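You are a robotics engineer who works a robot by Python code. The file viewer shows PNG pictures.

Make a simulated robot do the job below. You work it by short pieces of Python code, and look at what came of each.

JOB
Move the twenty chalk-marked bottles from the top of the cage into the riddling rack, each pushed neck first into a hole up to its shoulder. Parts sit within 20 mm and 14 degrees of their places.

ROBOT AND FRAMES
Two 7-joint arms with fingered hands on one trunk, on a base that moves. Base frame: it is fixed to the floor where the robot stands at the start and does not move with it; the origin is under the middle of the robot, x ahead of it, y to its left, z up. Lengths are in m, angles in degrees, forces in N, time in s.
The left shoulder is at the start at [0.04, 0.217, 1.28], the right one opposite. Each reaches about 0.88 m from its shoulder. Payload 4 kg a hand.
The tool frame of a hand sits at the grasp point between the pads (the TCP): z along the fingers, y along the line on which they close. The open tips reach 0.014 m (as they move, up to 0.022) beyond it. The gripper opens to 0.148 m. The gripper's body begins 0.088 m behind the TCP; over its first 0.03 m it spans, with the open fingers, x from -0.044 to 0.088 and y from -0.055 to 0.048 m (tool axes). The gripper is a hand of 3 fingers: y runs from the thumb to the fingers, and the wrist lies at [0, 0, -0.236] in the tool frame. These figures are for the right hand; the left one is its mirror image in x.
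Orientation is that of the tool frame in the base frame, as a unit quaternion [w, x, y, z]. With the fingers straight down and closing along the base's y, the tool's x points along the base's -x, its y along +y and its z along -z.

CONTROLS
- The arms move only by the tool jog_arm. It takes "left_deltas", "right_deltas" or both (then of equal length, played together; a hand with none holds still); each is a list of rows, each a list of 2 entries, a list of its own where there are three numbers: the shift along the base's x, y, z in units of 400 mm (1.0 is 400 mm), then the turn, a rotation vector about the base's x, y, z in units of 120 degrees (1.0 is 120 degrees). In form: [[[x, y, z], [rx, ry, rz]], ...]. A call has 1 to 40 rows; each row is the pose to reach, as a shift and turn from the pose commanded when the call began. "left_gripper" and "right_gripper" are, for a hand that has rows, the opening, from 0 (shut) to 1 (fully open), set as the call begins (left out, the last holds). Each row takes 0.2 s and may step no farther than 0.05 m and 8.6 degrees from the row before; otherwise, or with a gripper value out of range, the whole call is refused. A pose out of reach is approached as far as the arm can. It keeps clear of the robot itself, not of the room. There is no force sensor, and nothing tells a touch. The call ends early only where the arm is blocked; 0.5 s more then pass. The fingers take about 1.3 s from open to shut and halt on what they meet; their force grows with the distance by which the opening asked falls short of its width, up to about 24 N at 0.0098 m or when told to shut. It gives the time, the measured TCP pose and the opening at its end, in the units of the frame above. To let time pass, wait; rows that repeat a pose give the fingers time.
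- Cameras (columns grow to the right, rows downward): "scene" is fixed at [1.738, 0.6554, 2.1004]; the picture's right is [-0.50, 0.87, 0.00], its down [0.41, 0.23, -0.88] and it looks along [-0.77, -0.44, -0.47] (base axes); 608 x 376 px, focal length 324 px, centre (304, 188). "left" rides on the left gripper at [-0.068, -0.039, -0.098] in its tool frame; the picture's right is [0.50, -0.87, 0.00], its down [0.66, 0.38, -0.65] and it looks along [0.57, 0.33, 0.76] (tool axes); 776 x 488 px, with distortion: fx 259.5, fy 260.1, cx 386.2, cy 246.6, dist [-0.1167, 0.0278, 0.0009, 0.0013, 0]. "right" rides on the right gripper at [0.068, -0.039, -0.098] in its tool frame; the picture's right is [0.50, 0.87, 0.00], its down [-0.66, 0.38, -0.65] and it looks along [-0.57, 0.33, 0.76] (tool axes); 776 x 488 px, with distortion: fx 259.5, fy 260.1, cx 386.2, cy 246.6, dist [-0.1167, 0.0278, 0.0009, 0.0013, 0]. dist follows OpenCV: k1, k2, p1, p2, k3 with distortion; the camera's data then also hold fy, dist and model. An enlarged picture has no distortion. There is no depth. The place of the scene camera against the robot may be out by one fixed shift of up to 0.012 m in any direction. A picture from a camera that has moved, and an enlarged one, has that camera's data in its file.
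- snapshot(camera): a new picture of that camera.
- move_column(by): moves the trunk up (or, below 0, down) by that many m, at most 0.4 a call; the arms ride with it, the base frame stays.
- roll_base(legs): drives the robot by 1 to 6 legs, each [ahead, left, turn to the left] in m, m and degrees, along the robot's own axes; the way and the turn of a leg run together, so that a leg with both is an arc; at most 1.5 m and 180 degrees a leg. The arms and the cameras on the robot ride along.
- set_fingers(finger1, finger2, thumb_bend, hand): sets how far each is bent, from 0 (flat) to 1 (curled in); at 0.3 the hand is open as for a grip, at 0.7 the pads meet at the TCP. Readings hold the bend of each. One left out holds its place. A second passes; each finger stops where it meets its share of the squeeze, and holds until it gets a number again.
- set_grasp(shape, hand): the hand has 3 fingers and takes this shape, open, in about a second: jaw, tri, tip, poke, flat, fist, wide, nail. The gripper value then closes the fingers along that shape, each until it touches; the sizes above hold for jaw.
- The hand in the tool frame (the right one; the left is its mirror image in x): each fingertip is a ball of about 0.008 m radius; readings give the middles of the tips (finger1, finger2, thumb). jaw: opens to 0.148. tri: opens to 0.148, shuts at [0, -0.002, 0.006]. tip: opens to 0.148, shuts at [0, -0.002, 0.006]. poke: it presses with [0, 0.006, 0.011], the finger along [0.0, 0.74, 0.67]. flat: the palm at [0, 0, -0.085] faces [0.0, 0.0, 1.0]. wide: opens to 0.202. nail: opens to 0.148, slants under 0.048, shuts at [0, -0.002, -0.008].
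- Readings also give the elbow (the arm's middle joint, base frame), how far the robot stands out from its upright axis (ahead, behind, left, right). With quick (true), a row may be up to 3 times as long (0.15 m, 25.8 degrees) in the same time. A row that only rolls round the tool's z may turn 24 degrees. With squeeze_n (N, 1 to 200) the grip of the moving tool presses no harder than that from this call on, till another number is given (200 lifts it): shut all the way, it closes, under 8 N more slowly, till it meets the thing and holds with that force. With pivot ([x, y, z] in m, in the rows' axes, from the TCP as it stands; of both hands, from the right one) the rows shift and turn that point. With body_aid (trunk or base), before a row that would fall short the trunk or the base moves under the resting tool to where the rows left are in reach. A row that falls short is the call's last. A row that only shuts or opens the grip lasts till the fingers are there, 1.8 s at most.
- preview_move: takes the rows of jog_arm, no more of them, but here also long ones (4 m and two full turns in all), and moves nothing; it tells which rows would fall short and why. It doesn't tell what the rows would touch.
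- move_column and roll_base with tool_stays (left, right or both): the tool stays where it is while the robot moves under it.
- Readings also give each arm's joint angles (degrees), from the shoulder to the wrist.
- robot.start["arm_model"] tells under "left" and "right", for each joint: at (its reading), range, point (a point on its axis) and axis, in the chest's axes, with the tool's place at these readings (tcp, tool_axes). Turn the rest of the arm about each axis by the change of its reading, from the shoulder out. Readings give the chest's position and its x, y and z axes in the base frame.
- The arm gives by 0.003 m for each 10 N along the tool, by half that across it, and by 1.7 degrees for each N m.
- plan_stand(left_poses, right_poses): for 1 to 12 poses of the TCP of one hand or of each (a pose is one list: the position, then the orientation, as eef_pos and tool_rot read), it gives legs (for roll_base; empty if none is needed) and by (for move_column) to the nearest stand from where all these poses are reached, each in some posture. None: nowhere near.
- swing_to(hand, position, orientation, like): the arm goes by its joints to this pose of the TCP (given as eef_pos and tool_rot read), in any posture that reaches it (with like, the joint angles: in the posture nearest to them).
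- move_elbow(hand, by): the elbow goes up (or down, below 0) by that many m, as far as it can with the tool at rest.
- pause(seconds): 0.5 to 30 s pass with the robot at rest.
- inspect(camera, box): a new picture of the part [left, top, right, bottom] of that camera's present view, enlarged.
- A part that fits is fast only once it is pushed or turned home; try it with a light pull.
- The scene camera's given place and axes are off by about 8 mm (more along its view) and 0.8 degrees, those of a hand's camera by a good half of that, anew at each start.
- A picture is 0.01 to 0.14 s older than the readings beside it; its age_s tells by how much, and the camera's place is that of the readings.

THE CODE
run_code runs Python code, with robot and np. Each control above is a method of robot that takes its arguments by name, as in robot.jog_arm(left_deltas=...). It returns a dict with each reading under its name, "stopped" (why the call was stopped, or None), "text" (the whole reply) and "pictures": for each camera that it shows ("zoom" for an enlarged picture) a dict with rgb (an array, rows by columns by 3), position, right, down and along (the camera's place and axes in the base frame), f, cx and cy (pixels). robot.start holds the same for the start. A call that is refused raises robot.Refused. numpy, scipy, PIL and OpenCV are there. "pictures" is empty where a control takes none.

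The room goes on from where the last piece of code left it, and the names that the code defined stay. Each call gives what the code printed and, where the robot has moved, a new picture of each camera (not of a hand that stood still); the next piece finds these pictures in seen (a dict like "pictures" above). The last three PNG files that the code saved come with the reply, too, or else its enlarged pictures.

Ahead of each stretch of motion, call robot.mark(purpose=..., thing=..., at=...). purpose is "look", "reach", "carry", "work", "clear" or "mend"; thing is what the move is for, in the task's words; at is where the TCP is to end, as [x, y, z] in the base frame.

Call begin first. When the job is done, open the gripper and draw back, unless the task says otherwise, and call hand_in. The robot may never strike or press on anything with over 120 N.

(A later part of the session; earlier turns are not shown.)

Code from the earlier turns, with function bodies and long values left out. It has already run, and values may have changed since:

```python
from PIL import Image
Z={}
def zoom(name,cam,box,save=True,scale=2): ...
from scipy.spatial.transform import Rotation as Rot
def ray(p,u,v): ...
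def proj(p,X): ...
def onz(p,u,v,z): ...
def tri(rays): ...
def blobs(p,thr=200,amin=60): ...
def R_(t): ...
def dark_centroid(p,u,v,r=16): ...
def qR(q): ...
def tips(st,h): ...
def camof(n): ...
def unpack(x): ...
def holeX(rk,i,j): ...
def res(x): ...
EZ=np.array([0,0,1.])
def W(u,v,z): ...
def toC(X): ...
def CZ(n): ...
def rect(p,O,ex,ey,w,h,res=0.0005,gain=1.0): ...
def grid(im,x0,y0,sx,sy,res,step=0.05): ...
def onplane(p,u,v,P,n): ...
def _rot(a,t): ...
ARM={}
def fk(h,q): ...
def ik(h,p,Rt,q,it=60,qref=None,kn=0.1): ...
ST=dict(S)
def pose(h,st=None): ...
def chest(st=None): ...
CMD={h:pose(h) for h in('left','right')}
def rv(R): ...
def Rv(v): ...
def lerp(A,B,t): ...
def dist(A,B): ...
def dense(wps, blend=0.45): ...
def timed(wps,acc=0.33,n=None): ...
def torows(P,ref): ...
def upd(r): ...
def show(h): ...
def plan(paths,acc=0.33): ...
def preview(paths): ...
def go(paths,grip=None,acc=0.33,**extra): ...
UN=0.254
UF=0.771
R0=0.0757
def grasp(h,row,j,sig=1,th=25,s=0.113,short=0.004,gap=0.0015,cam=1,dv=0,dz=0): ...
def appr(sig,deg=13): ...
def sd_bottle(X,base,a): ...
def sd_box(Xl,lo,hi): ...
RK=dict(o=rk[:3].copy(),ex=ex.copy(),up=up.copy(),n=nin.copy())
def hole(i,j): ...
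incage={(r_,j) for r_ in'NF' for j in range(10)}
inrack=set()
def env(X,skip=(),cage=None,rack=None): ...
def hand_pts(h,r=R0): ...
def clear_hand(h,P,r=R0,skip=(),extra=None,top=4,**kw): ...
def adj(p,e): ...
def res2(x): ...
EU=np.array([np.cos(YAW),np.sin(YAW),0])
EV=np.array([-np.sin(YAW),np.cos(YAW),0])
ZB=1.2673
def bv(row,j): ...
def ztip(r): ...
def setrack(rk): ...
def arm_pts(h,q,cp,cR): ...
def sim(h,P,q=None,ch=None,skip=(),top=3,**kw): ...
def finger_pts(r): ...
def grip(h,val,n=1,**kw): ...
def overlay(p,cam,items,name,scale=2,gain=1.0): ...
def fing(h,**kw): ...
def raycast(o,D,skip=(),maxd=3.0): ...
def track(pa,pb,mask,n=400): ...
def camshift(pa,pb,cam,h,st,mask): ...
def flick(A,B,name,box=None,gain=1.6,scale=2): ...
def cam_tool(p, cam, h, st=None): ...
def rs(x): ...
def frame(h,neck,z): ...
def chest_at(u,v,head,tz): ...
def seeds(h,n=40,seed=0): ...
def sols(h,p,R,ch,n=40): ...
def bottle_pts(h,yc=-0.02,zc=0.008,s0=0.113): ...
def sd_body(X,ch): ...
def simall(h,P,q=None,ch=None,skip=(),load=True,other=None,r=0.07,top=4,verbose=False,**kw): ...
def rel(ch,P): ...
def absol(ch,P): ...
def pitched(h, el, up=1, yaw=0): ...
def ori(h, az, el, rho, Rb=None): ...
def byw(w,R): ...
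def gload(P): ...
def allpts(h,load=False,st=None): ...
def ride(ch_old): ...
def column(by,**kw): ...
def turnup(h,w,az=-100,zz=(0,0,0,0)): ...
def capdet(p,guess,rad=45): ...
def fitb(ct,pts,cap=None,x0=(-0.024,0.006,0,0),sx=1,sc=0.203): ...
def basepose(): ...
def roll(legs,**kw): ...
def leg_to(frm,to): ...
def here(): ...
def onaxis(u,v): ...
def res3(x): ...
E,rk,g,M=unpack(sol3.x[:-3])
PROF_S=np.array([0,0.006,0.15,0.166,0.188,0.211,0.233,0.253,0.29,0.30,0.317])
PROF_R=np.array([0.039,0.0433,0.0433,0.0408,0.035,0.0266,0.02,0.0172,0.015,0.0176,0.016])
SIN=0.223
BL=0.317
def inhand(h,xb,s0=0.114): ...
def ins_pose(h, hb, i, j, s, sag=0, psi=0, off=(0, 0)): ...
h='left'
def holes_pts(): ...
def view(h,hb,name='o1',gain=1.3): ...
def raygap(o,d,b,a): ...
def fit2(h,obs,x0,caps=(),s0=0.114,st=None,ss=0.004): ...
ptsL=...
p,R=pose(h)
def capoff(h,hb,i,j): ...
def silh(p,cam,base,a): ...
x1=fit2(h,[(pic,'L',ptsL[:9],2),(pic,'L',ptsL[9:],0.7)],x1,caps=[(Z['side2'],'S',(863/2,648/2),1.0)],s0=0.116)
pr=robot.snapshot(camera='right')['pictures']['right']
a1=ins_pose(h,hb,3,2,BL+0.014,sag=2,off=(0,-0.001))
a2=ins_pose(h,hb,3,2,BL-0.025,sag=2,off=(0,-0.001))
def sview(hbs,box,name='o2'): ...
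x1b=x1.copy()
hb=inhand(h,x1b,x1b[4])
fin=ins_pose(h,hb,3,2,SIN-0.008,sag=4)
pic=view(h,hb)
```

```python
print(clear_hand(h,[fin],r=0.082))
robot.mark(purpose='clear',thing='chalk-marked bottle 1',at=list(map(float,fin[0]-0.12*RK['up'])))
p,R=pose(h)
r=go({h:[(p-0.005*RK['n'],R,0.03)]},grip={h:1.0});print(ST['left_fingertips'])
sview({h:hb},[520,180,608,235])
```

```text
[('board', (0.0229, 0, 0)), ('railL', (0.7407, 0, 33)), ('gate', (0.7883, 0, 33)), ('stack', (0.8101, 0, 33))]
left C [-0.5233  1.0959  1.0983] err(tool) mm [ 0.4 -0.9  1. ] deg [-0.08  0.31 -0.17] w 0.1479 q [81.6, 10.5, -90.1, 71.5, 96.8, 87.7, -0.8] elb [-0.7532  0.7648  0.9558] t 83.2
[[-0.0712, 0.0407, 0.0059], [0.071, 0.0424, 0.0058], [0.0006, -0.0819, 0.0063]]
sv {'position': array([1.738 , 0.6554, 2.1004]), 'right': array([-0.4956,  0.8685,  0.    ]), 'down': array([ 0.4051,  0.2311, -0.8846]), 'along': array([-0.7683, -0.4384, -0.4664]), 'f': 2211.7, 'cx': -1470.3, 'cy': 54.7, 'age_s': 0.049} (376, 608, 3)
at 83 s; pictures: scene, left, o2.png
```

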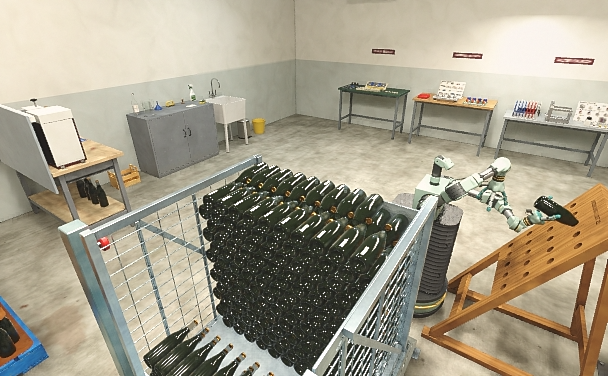

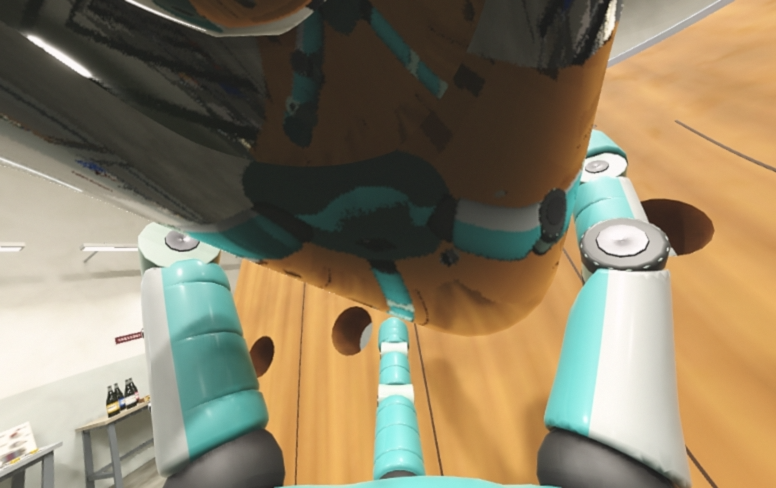

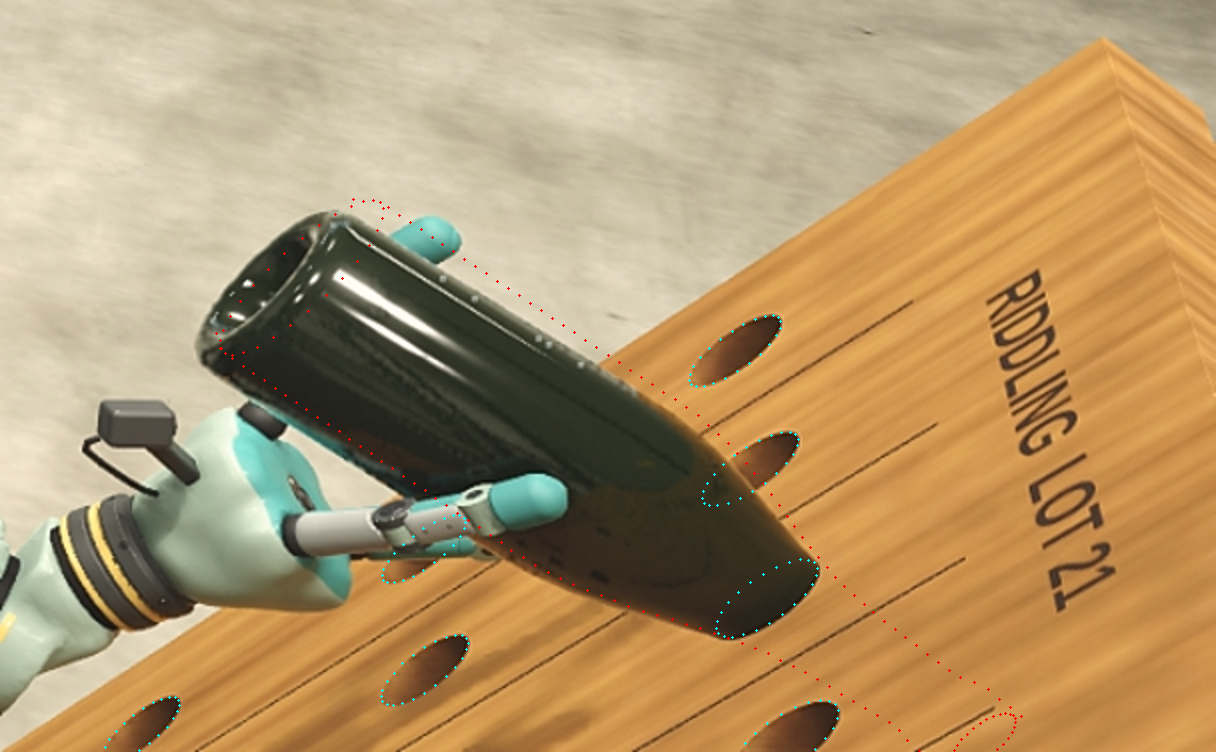

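```python
inrack.add((3,2))
def rack_bottle(i,j,sag=6):
    a=RK['n']*np.cos(np.radians(sag))+RK['up']*np.sin(np.radians(sag));return hole(i,j)-a*0.226,a
PLACE={}   # bottles that lie somewhere else than at first: key -> (base, axis)
def cage_bottle(k):
    if k in PLACE: return PLACE[k]
    return W(UN if k[0]=='N' else UF,bv(*k),ZB),(EU if k[0]=='N' else -EU)
def env(X,skip=(),cage=None,rack=None):
    cage=incage if cage is None else cage; rack=inrack if rack is None else rack
    C=toC(X);D={}
    if C[:,0].max()>0.0:
        for k in cage:
            if k not in skip: D[k[0]+str(k[1])]=sd_bottle(X,*cage_bottle(k))
        if 'low' not in skip:
            D['lowN']=np.min([sd_bottle(X,W(UN,bv('F',j),ZB-0.0744),EU) for j in range(10)],0)
            D['lowF']=np.min([sd_bottle(X,W(UF,bv('N',j),ZB-0.0744),-EU) for j in range(11)],0)
    D['gate']=sd_box(C,[0.215,-0.56,0.3],[0.25,0.51,1.262]);D['stack']=sd_box(C,[0.24,-0.56,0.3],[0.78,0.51,1.19])
    D['railL']=sd_box(C,[0.18,0.495,0],[1.4,0.545,1.338]);D['railR']=sd_box(C,[0.18,-0.59,0],[1.4,-0.543,1.338])
    Xr=(X-RK['o'])@np.stack([RK['ex'],RK['up'],RK['n']],1)
    if 'board' not in skip: D['board']=np.minimum(sd_box(Xr,[-0.33,-0.1,0],[0.33,0.8,0.05]),sd_box(np.column_stack([np.abs(Xr[:,0]),Xr[:,1:]]),[0.26,-0.72,0],[0.33,0,0.07]))
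    for (i,j) in rack:
        if (i,j) not in skip: D['r%d%d'%(i,j)]=sd_bottle(X,*rack_bottle(i,j))
    return D
def sd_body(X,ch):
    L=(X-ch[0])@ch[1]
    return np.minimum.reduce([sd_box(L,[-0.1,-0.15,-0.2],[0.125,0.15,0.1]),sd_box(L,[-0.05,-0.05,0.1],[0.11,0.05,0.34]),sd_box(L,[-0.12,-0.11,-2],[0.125,0.11,-0.2])-0.065])
def base_path(frm,wps):
    out=[];legs=[]
    for to in wps:
        l=leg_to(frm,to);legs.append(l)
        for t in np.linspace(0,1,13)[1:]:
            th=np.radians(l[2])*t;d=np.array(l[:2])*t
            if abs(th)>1e-4:
                c,s=np.cos(th/2),np.sin(th/2);d=np.array([c*d[0]-s*d[1],s*d[0]+c*d[1]])*np.sin(th/2)/(th/2)
            a=np.radians(frm[2]);out.append((frm[0]+np.cos(a)*d[0]-np.sin(a)*d[1],frm[1]+np.sin(a)*d[0]+np.cos(a)*d[1],frm[2]+l[2]*t))
        frm=to
    return legs,out
FLOOR={'footR':([-0.238,0.562],[-0.16,1.6]),'footL':([-0.835,0.562],[-0.757,1.6]),'bar':([-0.8,0.69],[-0.2,0.8]),'outL':([-0.075,0.455],[1.4,0.57]),'outR':([-0.075,-0.6],[1.4,-0.50])}
def check_base(wps,pts=None,tz=None,frm=None):
    legs,out=base_path(frm or here(),wps);res={}
    if pts is None: pts=local_pts()
    tz=chest()[0][2]-1.28 if tz is None else tz
    def put(n,m,k):
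        if n not in res or m<res[n][0]: res[n]=(round(float(m),3),k)
    for k,(u,v,hd) in enumerate(out):
        for n,(lo,hi) in FLOOR.items(): put(n,sd_box(np.array([[u,v]]),lo,hi)[0]-0.276,k)
        put('column-gate',0.217-u-0.228,k)
        ch=chest_at(u,v,hd,tz)
        for n,d in env(ch[0]+pts[:,:3]@ch[1].T).items(): put(n,(d-pts[:,3]).min(),k)
    print('base path',sorted(res.items(),key=lambda kv:kv[1][0])[:5]);return legs
HELD={}
def local_pts():
    X=np.vstack([allpts(h,h in HELD) for h in('left','right')]);cp,cR=chest();return np.column_stack([(X[:,:3]-cp)@cR,X[:,3]])
def lpts(h,q,load=False):
    t,Rm,P,Ax=fk(h,q);H=hand_pts(h)
    if load: H=np.vstack([H,bottle_pts(h,-0.018,-0.02)])
    return np.vstack([arm_pts(h,q,np.zeros(3),np.eye(3)),np.column_stack([t+H[:,:3]@Rm.T,H[:,3]])])
h='left';p,R=pose(h);cp,cR=chest();I3=np.eye(3)
def rw(w,az,el,rho,h='left',ch=None):
    # pose from wrist place and hand direction, both in the robot's axes (left-hand numbers, mirrored for the right)
    cp,cR=ch or chest();sg=1 if h=='left' else -1;Rz=Rv([0,0,np.arctan2(cR[1,0],cR[0,0])])
    return byw(cp+Rz@(np.array(w)*[1,sg,1]),ori(h,sg*az,el,sg*rho,Rz))
print((p-0.236*R[:,2]-cp)@cR)
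wret=[(p-0.085*RK['up']-0.015*RK['n'],R,0.6,0.03),(*rw([0.40,0.17,0.05],-60,25,130),1),(*rw([0.38,0.22,0.24],-90,-25,95),1),(*rw([0.38,0.27,0.33],-70,-66,110),1)]
q1=simall(h,timed([(p,R,1)]+wret),load=False,r=0.082,other=allpts('right'),verbose=False)
stand=(-0.04,0.12,-38);chs=chest_at(*stand,0.055)
gp,gR=grasp('left','F',9,th=24,short=-0.004,gap=-0.002,cam=-1,s=0.11)
ready=rel(chest(),wret[-1][:2]);p0=absol(chs,ready);print(toC(p0[0]))
q2=simall(h,timed([(*p0,1),(gp+0.075*appr(1,10),gR,1),(gp,gR,0.3)]),q1,chs,load=False,r=R0,skip=(('F',9),),top=6)
check_base([(-0.40,0.10,20),stand],np.vstack([lpts('left',q1),lpts('right',np.radians(ST['right_joint angles']))]),0.055)
```

```text
[ 0.5591  0.0252 -0.0776]
{'deg': [167, 32, -147, 96, -43, 85, 134], 'err': 0.0001, 'margin': (0.0, 3, 18), 'dq': 28, 'n': 26, 'elb': [-0.9, 0.5, 1.31], 'clear': [('hand-r32', (-0.01, 8, 0)), ('hand-board', (0.031, 0, 0)), ('arm-board', (0.106, 0, 9)), ('arm-r32', (0.125, 0, 9))]}
[0.3977 0.0063 1.4526]
{'deg': [153, 77, -143, 55, -105, 124, 63], 'err': 0.0001, 'margin': (0.0, 3, 0), 'dq': 12, 'n': 17, 'elb': [0.39, 0.5, 1.42], 'clear': [('hand-lowF', (-0.006, 16, 20)), ('hand-F8', (-0.003, 16, 0)), ('hand-railL', (0.005, 12, 25)), ('arm-railL', (0.008, 16, 5)), ('arm-gate', (0.033, 16, 1)), ('arm-N8', (0.034, 16, 1))]}
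base path [('column-gate', (0.029, 23)), ('outL', (0.034, 20)), ('footR', (0.041, 1)), ('gate', (0.048, 23)), ('bar', (0.061, 0))]
at 83 s; pictures: none, as the robot has not moved
```

```python
def family(h,p,R,ch,q0=None,step=0.12):
    pl,Rl=ch[1].T@(p-ch[0]),ch[1].T@R;lim=ARM[h]['lim']
    starts=[q0] if q0 is not None else []
    starts+=[np.radians(s) for s in([130,45,-100,70,-90,130,70],[130,45,-100,70,-90,130,-90],[100,30,-60,60,-100,130,0],[80,10,-80,60,80,90,10],[50,10,-30,70,20,70,40])]
    for s in starts:
        q,e=ik(h,pl,Rl,s,it=100)
        if e<3e-4 and q[5]>0: break
    else: return []
    out={0:q}
    for sg in(1,-1):
        qq=q.copy();prev=None
        for k in range(1,40):
            t,Rm,P,Ax=fk(h,qq);J=np.concatenate([np.cross(Ax,t-P).T,0.3*Ax.T]);n=np.linalg.svd(J)[2][-1]
            n=n*(sg*np.sign(n[2]) if prev is None else np.sign(n@prev));prev=n
            q2=qq+step*n
            if ((q2<lim[:,0])|(q2>lim[:,1])).any(): break
            qq,e=ik(h,pl,Rl,q2)
            if e>3e-4: break
            out[sg*k]=qq
    return [out[k] for k in sorted(out)]
def qinfo(h,q,ch,skip=(),**kw):
    A=arm_pts(h,q,*ch);D={n:(d-A[:,3]).min() for n,d in env(A[:,:3],skip,**kw).items()};n=min(D,key=D.get);lim=ARM[h]['lim']
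    return np.round(np.degrees(q)).astype(int).tolist(),np.round(toC(A[5,:3]),2).tolist(),n,round(float(D[n]),3),round(float(np.degrees(np.minimum(q-lim[:,0],lim[:,1]-q).min())))
for stand in((-0.03,0.135,-15),(-0.035,0.135,-25),(-0.04,0.135,-35)):
    chs=chest_at(*stand,0.055);print(stand)
    for q in family('left',gp,gR,chs)[::3]: print('  ',qinfo('left',q,chs))
```

```text
(-0.03, 0.135, -15)
   ([118, 37, -142, 32, -63, 113, 54], [0.38, 0.46, 1.46], 'railL', 0.052, 5)
   ([115, 39, -128, 32, -77, 116, 56], [0.39, 0.47, 1.45], 'railL', 0.042, 19)
   ([112, 41, -114, 32, -91, 120, 56], [0.39, 0.47, 1.44], 'railL', 0.03, 30)
   ([108, 42, -100, 32, -104, 125, 56], [0.39, 0.48, 1.42], 'railL', 0.018, 30)
   ([105, 42, -86, 32, -118, 130, 54], [0.39, 0.48, 1.41], 'railL', 0.008, 30)
   ([101, 41, -73, 32, -133, 136, 51], [0.4, 0.47, 1.4], 'railL', -0.001, 28)
   ([98, 40, -61, 32, -147, 142, 46], [0.4, 0.47, 1.39], 'railL', -0.008, 17)
   ([96, 39, -50, 32, -162, 149, 41], [0.4, 0.46, 1.39], 'railL', -0.012, 2)
(-0.035, 0.135, -25)
   ([130, 54, -145, 47, -71, 108, 63], [0.38, 0.5, 1.47], 'railL', 0.048, 2)
   ([126, 57, -130, 47, -84, 112, 65], [0.39, 0.5, 1.45], 'railL', 0.033, 17)
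   ([120, 59, -115, 47, -96, 118, 65], [0.39, 0.51, 1.43], 'railL', 0.019, 32)
   ([114, 60, -101, 47, -107, 124, 64], [0.39, 0.51, 1.42], 'railL', 0.006, 40)
   ([107, 60, -87, 47, -119, 130, 61], [0.4, 0.51, 1.4], 'railL', -0.008, 34)
   ([101, 60, -73, 47, -131, 137, 58], [0.4, 0.5, 1.39], 'railL', -0.022, 27)
   ([96, 59, -61, 47, -144, 144, 53], [0.41, 0.5, 1.37], 'railL', -0.034, 20)
   ([92, 57, -50, 47, -158, 152, 46], [0.41, 0.49, 1.36], 'railL', -0.044, 6)
(-0.04, 0.135, -35)
   ([147, 71, -145, 55, -92, 115, 67], [0.39, 0.51, 1.44], 'railL', 0.023, 2)
   ([139, 73, -130, 55, -102, 121, 66], [0.39, 0.52, 1.42], 'railL', 0.01, 17)
   ([130, 75, -115, 55, -111, 126, 65], [0.4, 0.52, 1.41], 'railL', -0.002, 32)
   ([121, 76, -100, 55, -119, 131, 63], [0.4, 0.51, 1.39], 'railL', -0.015, 33)
   ([111, 76, -85, 55, -128, 136, 60], [0.4, 0.51, 1.38], 'railL', -0.026, 28)
   ([102, 75, -70, 55, -137, 142, 56], [0.41, 0.51, 1.37], 'railL', -0.037, 22)
   ([93, 74, -57, 55, -147, 149, 51], [0.41, 0.5, 1.36], 'railL', -0.047, 15)
   ([87, 73, -46, 55, -159, 157, 44], [0.42, 0.5, 1.35], 'railL', -0.057, 5)
at 83 s; pictures: none, as the robot has not moved
```

```python
def simjoint(h,qa,qb,ch=None,load=False,other=None,n=24,skip=()):
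    cp,cR=ch or chest();res={}
    for k,t in enumerate(np.linspace(0,1,n)):
        X=lpts(h,qa+(qb-qa)*t,load);X=np.column_stack([cp+X[:,:3]@cR.T,X[:,3]])
        D=env(X[:,:3],skip);D={n_:(d-X[:,3]).min() for n_,d in D.items()}
        D['body']=(sd_body(X[10:,:3],(cp,cR))-X[10:,3]).min()
        if other is not None: D['other']=((np.linalg.norm(X[2:,None,:3]-other[None,:,:3],axis=2)-other[None,:,3]).min(1)-X[2:,3]).min()
        for n_,m in D.items():
            if n_ not in res or m<res[n_][0]: res[n_]=(round(float(m),3),k)
    print('swing',sorted(res.items(),key=lambda kv:kv[1][0])[:4])
def pickq(h,p,R,ch,j3):
    F=family(h,p,R,ch);return min(F,key=lambda q:abs(np.degrees(q[2])-j3))
def quat(R): x,y,z,w=Rot.from_matrix(R).as_quat();return [float(w),float(x),float(y),float(z)]
stand=(-0.035,0.135,-22);chs=chest_at(*stand,0.055)
qg=pickq('left',gp,gR,chs,-128);print(qinfo('left',qg,chs))
rd=(gp+0.135*EZ-0.07*EU-0.03*EV,gR);hov=(gp+0.06*appr(1,4),gR)
qr=simall(h,timed([(gp,gR,1),(*hov,0.4),(*rd,1)]),qg,chs,load=False,r=R0,skip=(('F',9),))
ready=rel(chs,rd);print(ready[0])
wret=[(p-0.08*RK['up']-0.012*RK['n'],R,0.6,0.04),(p-0.10*RK['up']-0.14*RK['n'],R,1)]
q1=simall(h,timed([(p,R,1)]+wret),load=False,r=0.082,other=allpts('right'))
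simjoint(h,q1,qr,other=allpts('right'))
check_base([(-0.40,0.11,30),stand],np.vstack([lpts('left',qr),lpts('right',np.radians(ST['right_joint angles']))]),0.055)
```

```text
([122, 52, -129, 43, -81, 113, 62], [0.38, 0.49, 1.45], 'railL', 0.037, 18)
{'deg': [142, 50, -133, 55, -86, 125, 70], 'err': 0.0001, 'margin': (13.6, 3, 3), 'dq': 10, 'n': 7, 'elb': [0.34, 0.51, 1.52], 'clear': [('hand-F8', (0.002, 0, 0)), ('hand-lowF', (0.006, 0, 20)), ('hand-railL', (0.01, 1, 25)), ('arm-railL', (0.042, 0, 4))]}
[0.4938 0.442  0.073 ]
{'deg': [70, 18, -84, 113, 83, 105, -39], 'err': 0.0, 'margin': (31.4, 4, 7), 'dq': 11, 'n': 8, 'elb': [-0.8, 0.74, 0.89], 'clear': [('hand-r32', (0.005, 0, 21)), ('hand-board', (0.031, 0, 0)), ('arm-board', (0.106, 0, 9)), ('arm-r32', (0.124, 0, 9))]}
swing [('r32', (0.044, 2)), ('body', (0.153, 0)), ('other', (0.163, 4)), ('board', (0.165, 9))]
base path [('outL', (0.023, 20)), ('column-gate', (0.024, 23)), ('railL', (0.027, 21)), ('footR', (0.044, 1)), ('bar', (0.061, 0))]
at 83 s; pictures: none, as the robot has not moved
```

```python
def swing(h,P,like):
    t0=ST['clock'];r=upd(robot.swing_to(hand=h,position=list(map(float,P[0])),orientation=quat(P[1]),like=list(map(float,np.degrees(like)))));CMD[h]=P;show(h);print('  took',round(ST['clock']-t0,1));return r
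r=go({h:wret})
sview({},[520,180,608,235])
robot.mark(purpose='reach',thing='chalk-marked bottle 2',at=list(map(float,gp)))
r=column(ST['trunk travel left (down, up)'][1]-0.002)
r=swing(h,absol(chest(),ready),qr)
```

```text
left C [-0.5242  0.9253  1.0826] err(tool) mm [ 0.3 -0.1  2. ] deg [-0.18  0.41 -0.13] w 0.1479 q [69.9, 18.5, -83.9, 113.6, 83.3, 105.5, -39.7] elb [-0.8033  0.7435  0.8905] t 85.5
sv {'position': array([1.738 , 0.6554, 2.1004]), 'right': array([-0.4956,  0.8685,  0.    ]), 'down': array([ 0.4051,  0.2311, -0.8846]), 'along': array([-0.7683, -0.4384, -0.4664]), 'f': 2211.7, 'cx': -1470.3, 'cy': 54.7, 'age_s': 0.079} (376, 608, 3)
trunk [-0.503, 0.002] t 90.1
left C [-0.938   0.8672  1.4004] err(tool) mm [0.7 1.1 0.1] deg [-0.06 -0.21 -0.31] w 0.1479 q [143.4, 51.6, -132.4, 57.1, -86.6, 124.2, 72.2] elb [-0.9871  0.568   1.5152] t 95.6
  took 5.5
at 96 s; pictures: scene, right, left, o2.png
```

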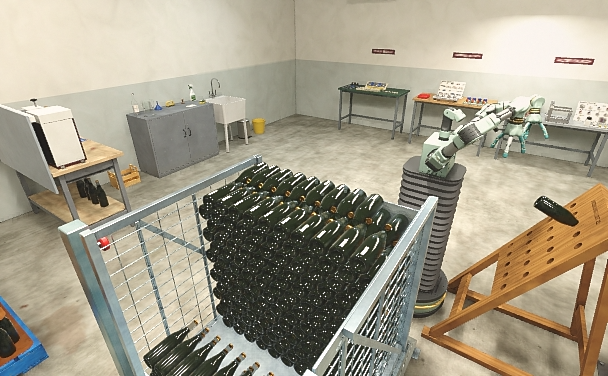

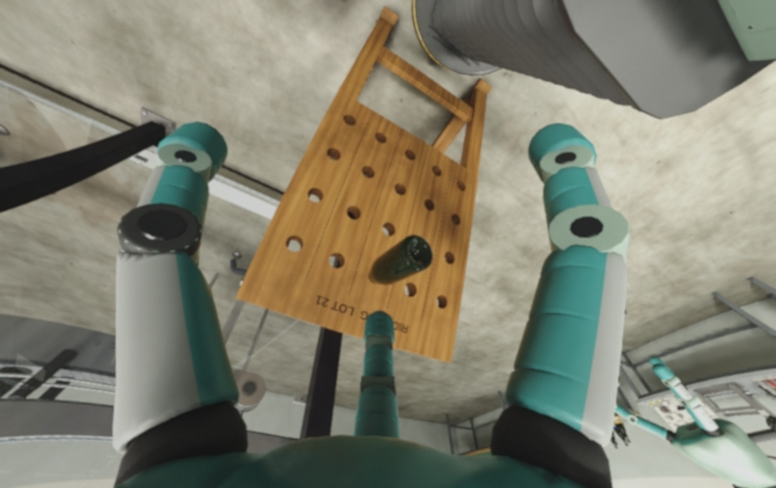

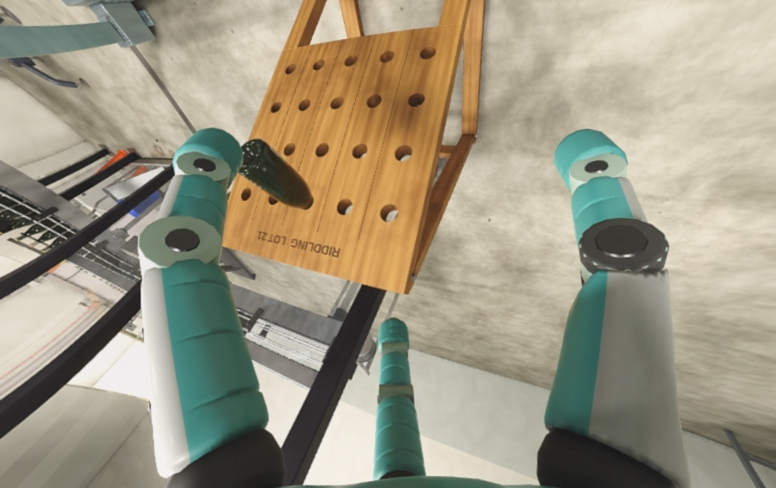

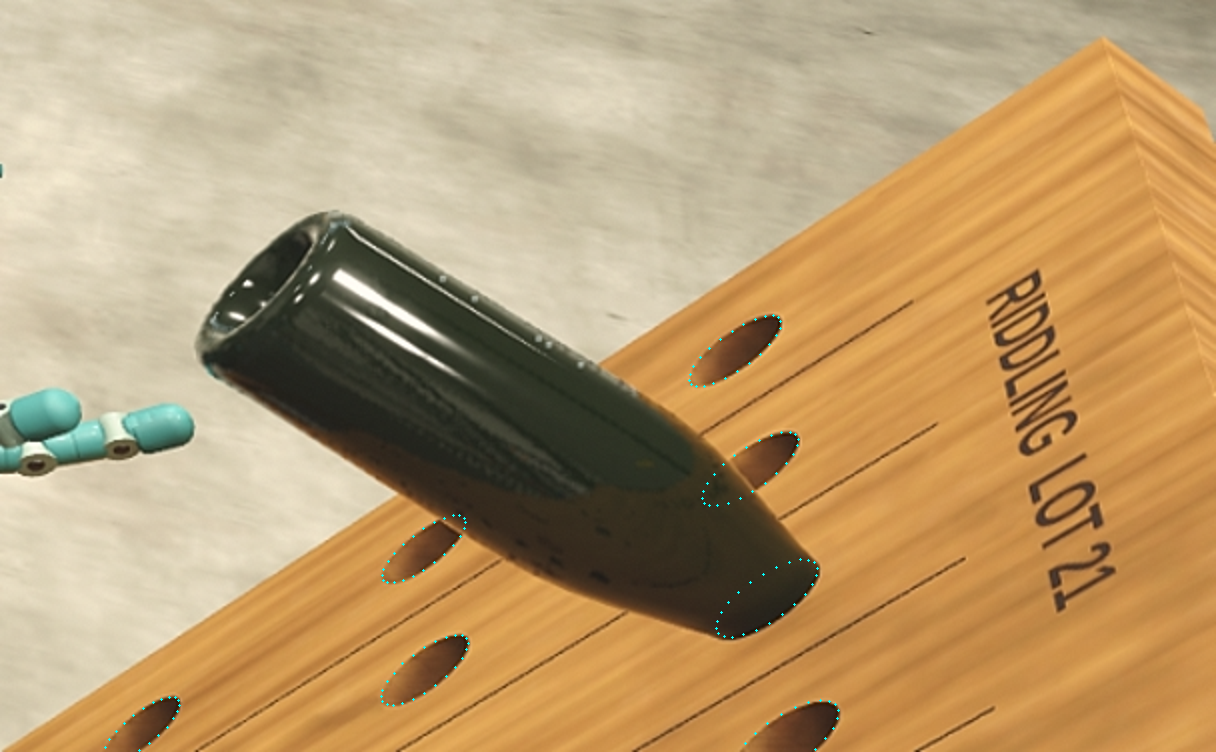

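```python
stand=(-0.04,0.128,-22)
legs=check_base([(-0.40,0.09,25),stand])
r=roll(legs);show('left')
overlay(r['pictures']['left'],'L',[(silh(r['pictures']['left'],'L',*cage_bottle(k)),(255,0,0)) for k in(('F',9),('F',8),('N',8))],'o1',gain=1.4)
```

```text
base path [('railL', (0.022, 21)), ('column-gate', (0.029, 23)), ('outL', (0.037, 20)), ('footR', (0.044, 1)), ('F9', (0.058, 23))]
STOPPED: stopped in leg 2: the robot was blocked (the scanner: something stands in an arm's way); the commanded pose is now the measured one
base (array([-0.1395,  0.1377]), np.float64(-9.708991908427699)) [-0.1333, 0.1453, -13.5] out [0.592, 0.276, 0.585, 0.484] t 106.4
left C [0.424  0.4874 1.4007] err(tool) mm [-0.6  0.1 -1.2] deg [ 0.11  0.01 -0.4 ] w 0.1479 q [143.4, 51.6, -132.4, 57.1, -86.6, 124.2, 72.1] elb [0.1367 0.5857 1.5159] t 106.4
Traceback (most recent call last):
  File "code58", line 4, in <module>
    overlay(r['pictures']['left'],'L',[(silh(r['pictures']['left'],'L',*cage_bottle(k)),(255,0,0)) for k in(('F',9),('F',8),('N',8))],'o1',gain=1.4)
            ~~~~~~~~~~~~~^^^^^^^^
KeyError: 'left'
at 106 s; pictures: scene, right, left
```

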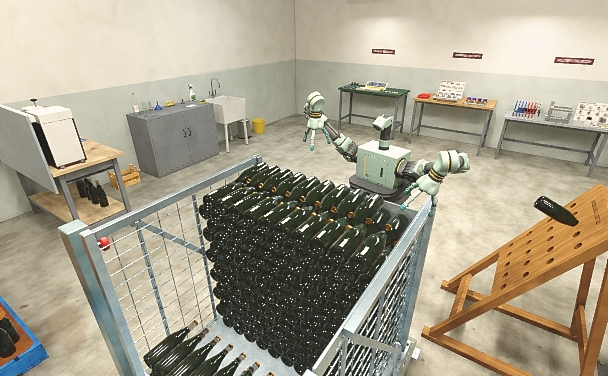

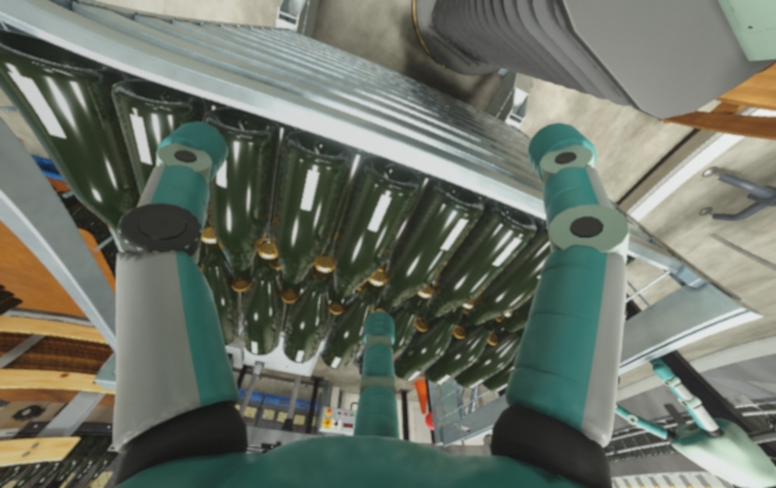

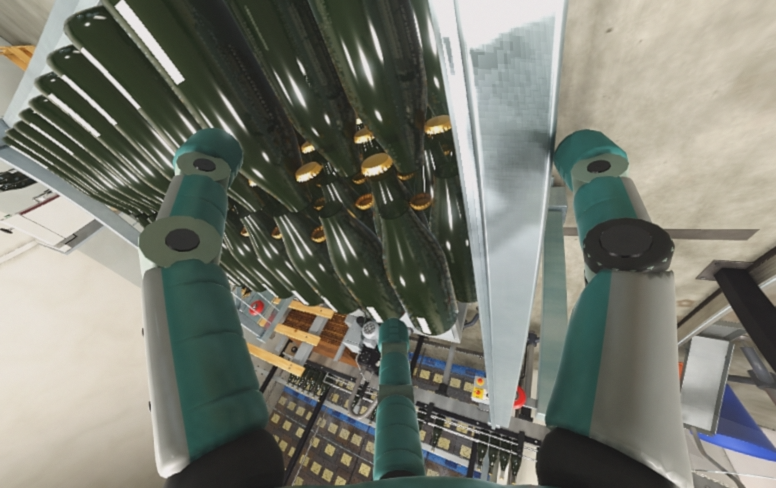

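```python
CMD={h_:pose(h_) for h_ in CMD}
p,R=pose(h)
robot.mark(purpose='mend',thing='chalk-marked bottle 2',at=list(map(float,gp)))
w=[(p+0.055*EZ-0.03*EV-0.02*EU,R,0.6)]
q1=simall(h,timed([(p,R,1)]+w),load=False)
r=go({h:w})
legs=check_base([stand]);robot.mark(purpose='reach',thing='chalk-marked bottle 2',at=list(map(float,gp)))
r=roll(legs);show('left')
def cview(h,keys,name='o1',gain=1.4,extra=()):
    cam=h[0].upper();pic=robot.snapshot(camera=h)['pictures'][h]
    overlay(pic,cam,[(silh(pic,cam,*cage_bottle(k)),(255,0,0)) for k in keys]+list(extra),name,gain=gain);return pic
rail=np.array([W(u,v,1.338) for u in np.arange(0.2,1.0,0.01) for v in(0.495,0.545)])
pic=cview(h,(('F',9),('F',8),('N',8)),extra=[(rail,(0,255,255))])
```

```text
{'deg': [147, 47, -133, 55, -87, 130, 72], 'err': 0.0, 'margin': (14.1, 3, 3), 'dq': 2, 'n': 4, 'elb': [0.14, 0.56, 1.55], 'clear': [('hand-railL', (0.029, 0, 20)), ('arm-railL', (0.106, 0, 4)), ('hand-F9', (0.138, 0, 0)), ('hand-lowN', (0.176, 0, 10))]}
left C [0.4051 0.4573 1.4554] err(tool) mm [1.1 0.1 0.4] deg [-0.   -0.02  0.11] w 0.1479 q [145.5, 48.4, -125.8, 55.6, -93.5, 134.0, 72.2] elb [0.1405 0.5685 1.5356] t 107.8
base path [('column-gate', (0.029, 11)), ('outL', (0.044, 5)), ('railL', (0.074, 9)), ('gate', (0.079, 11)), ('N8', (0.099, 11))]
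base (array([-0.0415,  0.1273]), np.float64(-22.449706397558884)) [-0.0329, 0.1308, -26.3] out [0.574, 0.276, 0.563, 0.485] t 109.9
left C [0.558  0.3192 1.4562] err(tool) mm [-1.3  0.7 -0.7] deg [-0.23  0.16  0.3 ] w 0.1479 q [145.9, 48.8, -125.7, 56.1, -93.5, 134.0, 72.6] elb [0.3247 0.4915 1.5389] t 109.9
at 110 s; pictures: scene, right, left, o1.png
```

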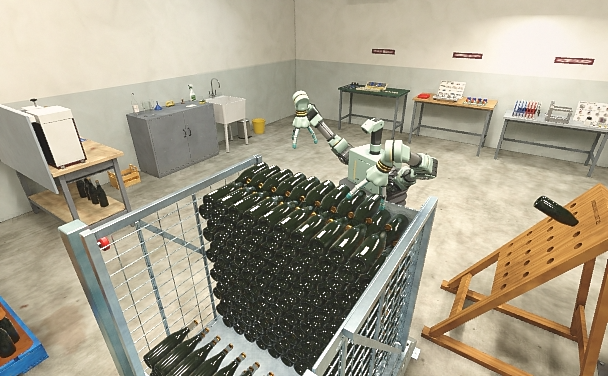

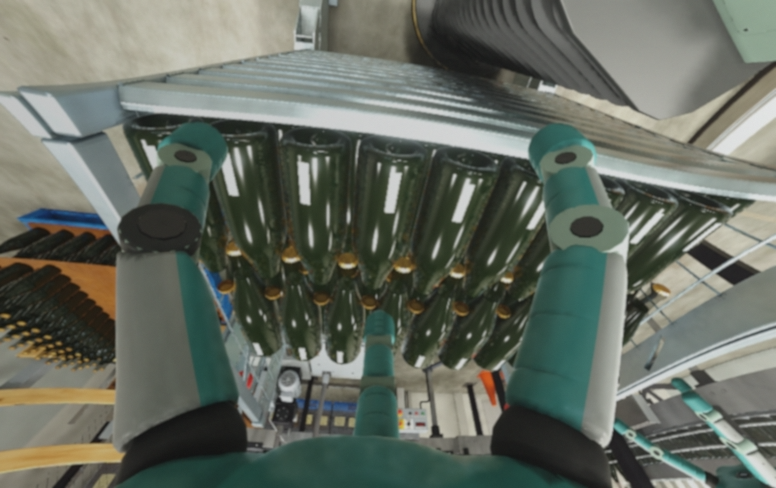

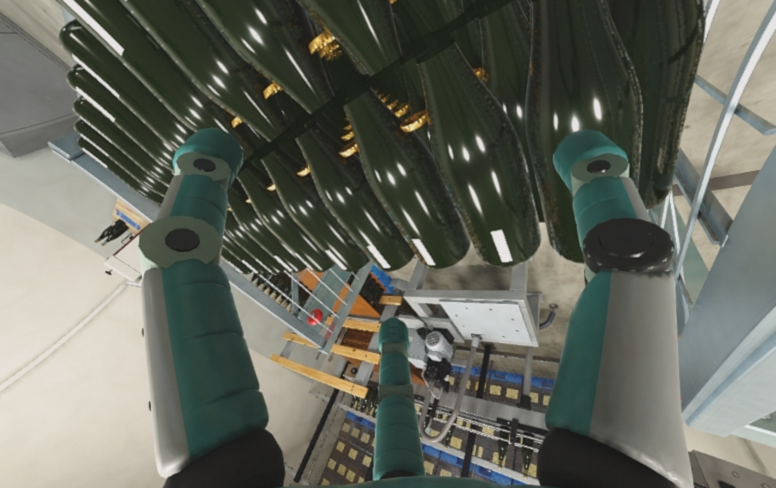

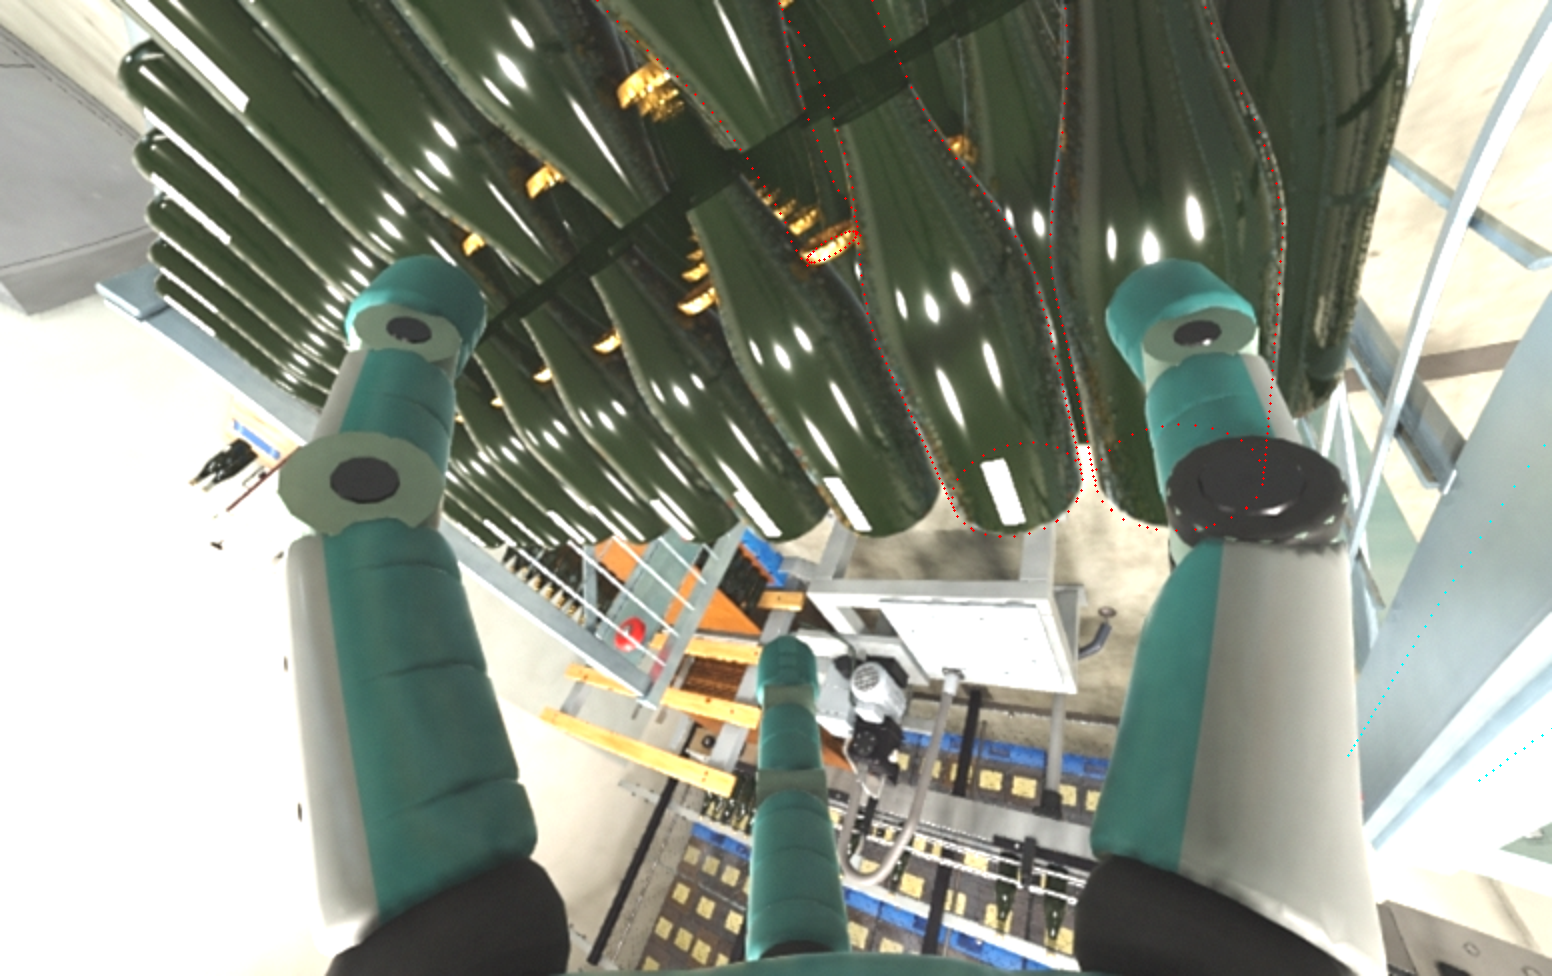

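```python
def edgeline(obs):
    # line along EU through (v,z) from image points in several pictures
    A_=[];b_=[]
    for c,u,v in obs:
        o,d=ray(c,u,v);o,d=toC(o),toC(d);n=np.array([d[2],-d[1]]);n/=np.linalg.norm(n);A_.append(n);b_.append(n@o[1:])
    x=np.linalg.lstsq(np.array(A_),np.array(b_),rcond=None)[0];return x,np.round(np.array(A_)@x-b_,4)
cl=adj(pic,E['L']);cs=CZ('cageL')
print('upper inner',edgeline([(cl,1368/2,830/2),(cl,1550/2,575/2),(cs,705/2,114/2),(cs,270/2,745/2)]))
for nm,pts in(('lower',[(1362,690),(1540,305)]),('upper',[(1368,830),(1550,575)]),('top2',[(1375,850),(1550,640)])):
    print(nm,[toC(onplane(cl,u/2,v/2,W(0,0.5,0),EV)) for u,v in pts])
zoom('Lrail','left',[600,100,776,488])
zoom('Rrail','right',[0,60,200,400])
```

```text
upper inner (array([0.5081, 1.355 ]), array([ 0.0047, -0.0049,  0.0008, -0.0006]))
lower [array([0.9413, 0.5   , 1.3114]), array([0.6637, 0.5   , 1.2982])]
upper [array([1.0234, 0.5   , 1.3739]), array([0.7346, 0.5   , 1.3583])]
top2 [array([1.0234, 0.5   , 1.3853]), array([0.7546, 0.5   , 1.3721])]
Lrail {'position': array([0.5166, 0.3621, 1.5299]), 'right': array([ 0.5524,  0.7543, -0.3547]), 'down': array([ 0.6534, -0.1276,  0.7462]), 'along': array([ 0.5176, -0.644 , -0.5634]), 'f': 288.0, 'cx': 275.3, 'cy': 184.9, 'age_s': 0.042} (487, 776, 3)
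Rrail {'position': array([ 0.1309, -0.2529,  1.5845]), 'right': array([-0.0632,  0.998 , -0.0017]), 'down': array([0.7541, 0.0489, 0.6549]), 'along': array([ 0.6538,  0.0401, -0.7557]), 'f': 326.0, 'cx': 566.7, 'cy': 268.5, 'age_s': 0.018} (487, 776, 3)
at 110 s; pictures: Lrail.png, Rrail.png
```

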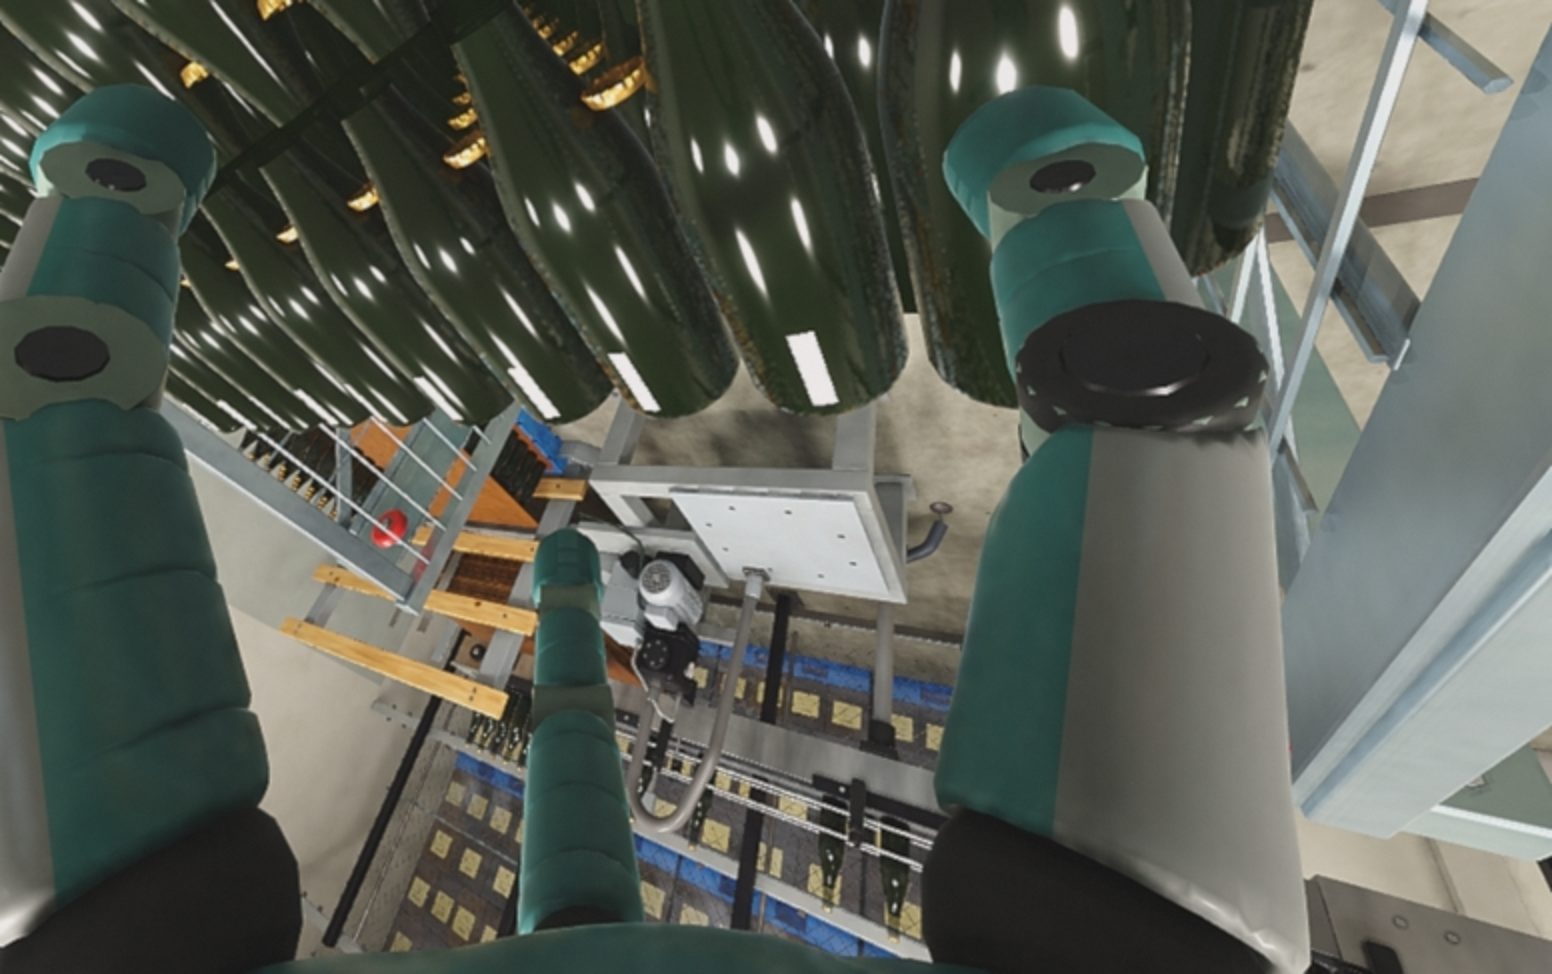

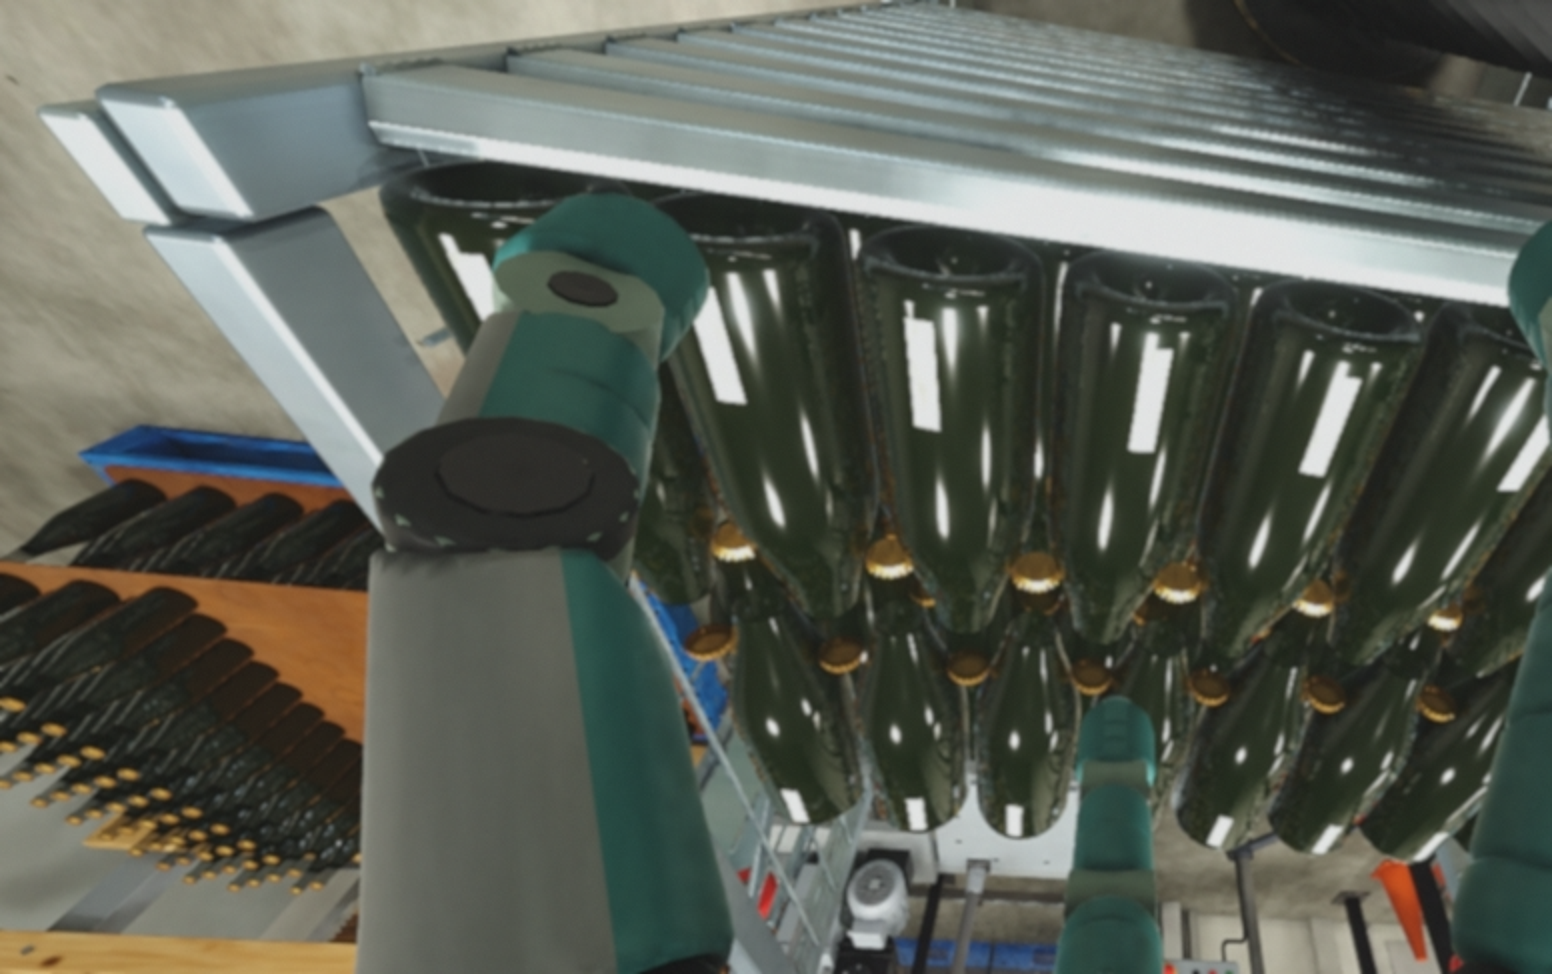

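```python
import inspect, time
s=robot.snapshot(camera='scene')['pictures']['scene']
Image.fromarray(s['rgb']).resize((1216,752),Image.BICUBIC).save('s.png')
l=robot.snapshot(camera='left')['pictures']['left']
Image.fromarray(l['rgb']).resize((1552,976),Image.BICUBIC).save('l.png')
r_=robot.snapshot(camera='right')['pictures']['right']
Image.fromarray(r_['rgb']).resize((1552,976),Image.BICUBIC).save('r.png')
```

```text
at 110 s; pictures: s.png, l.png, r.png
```

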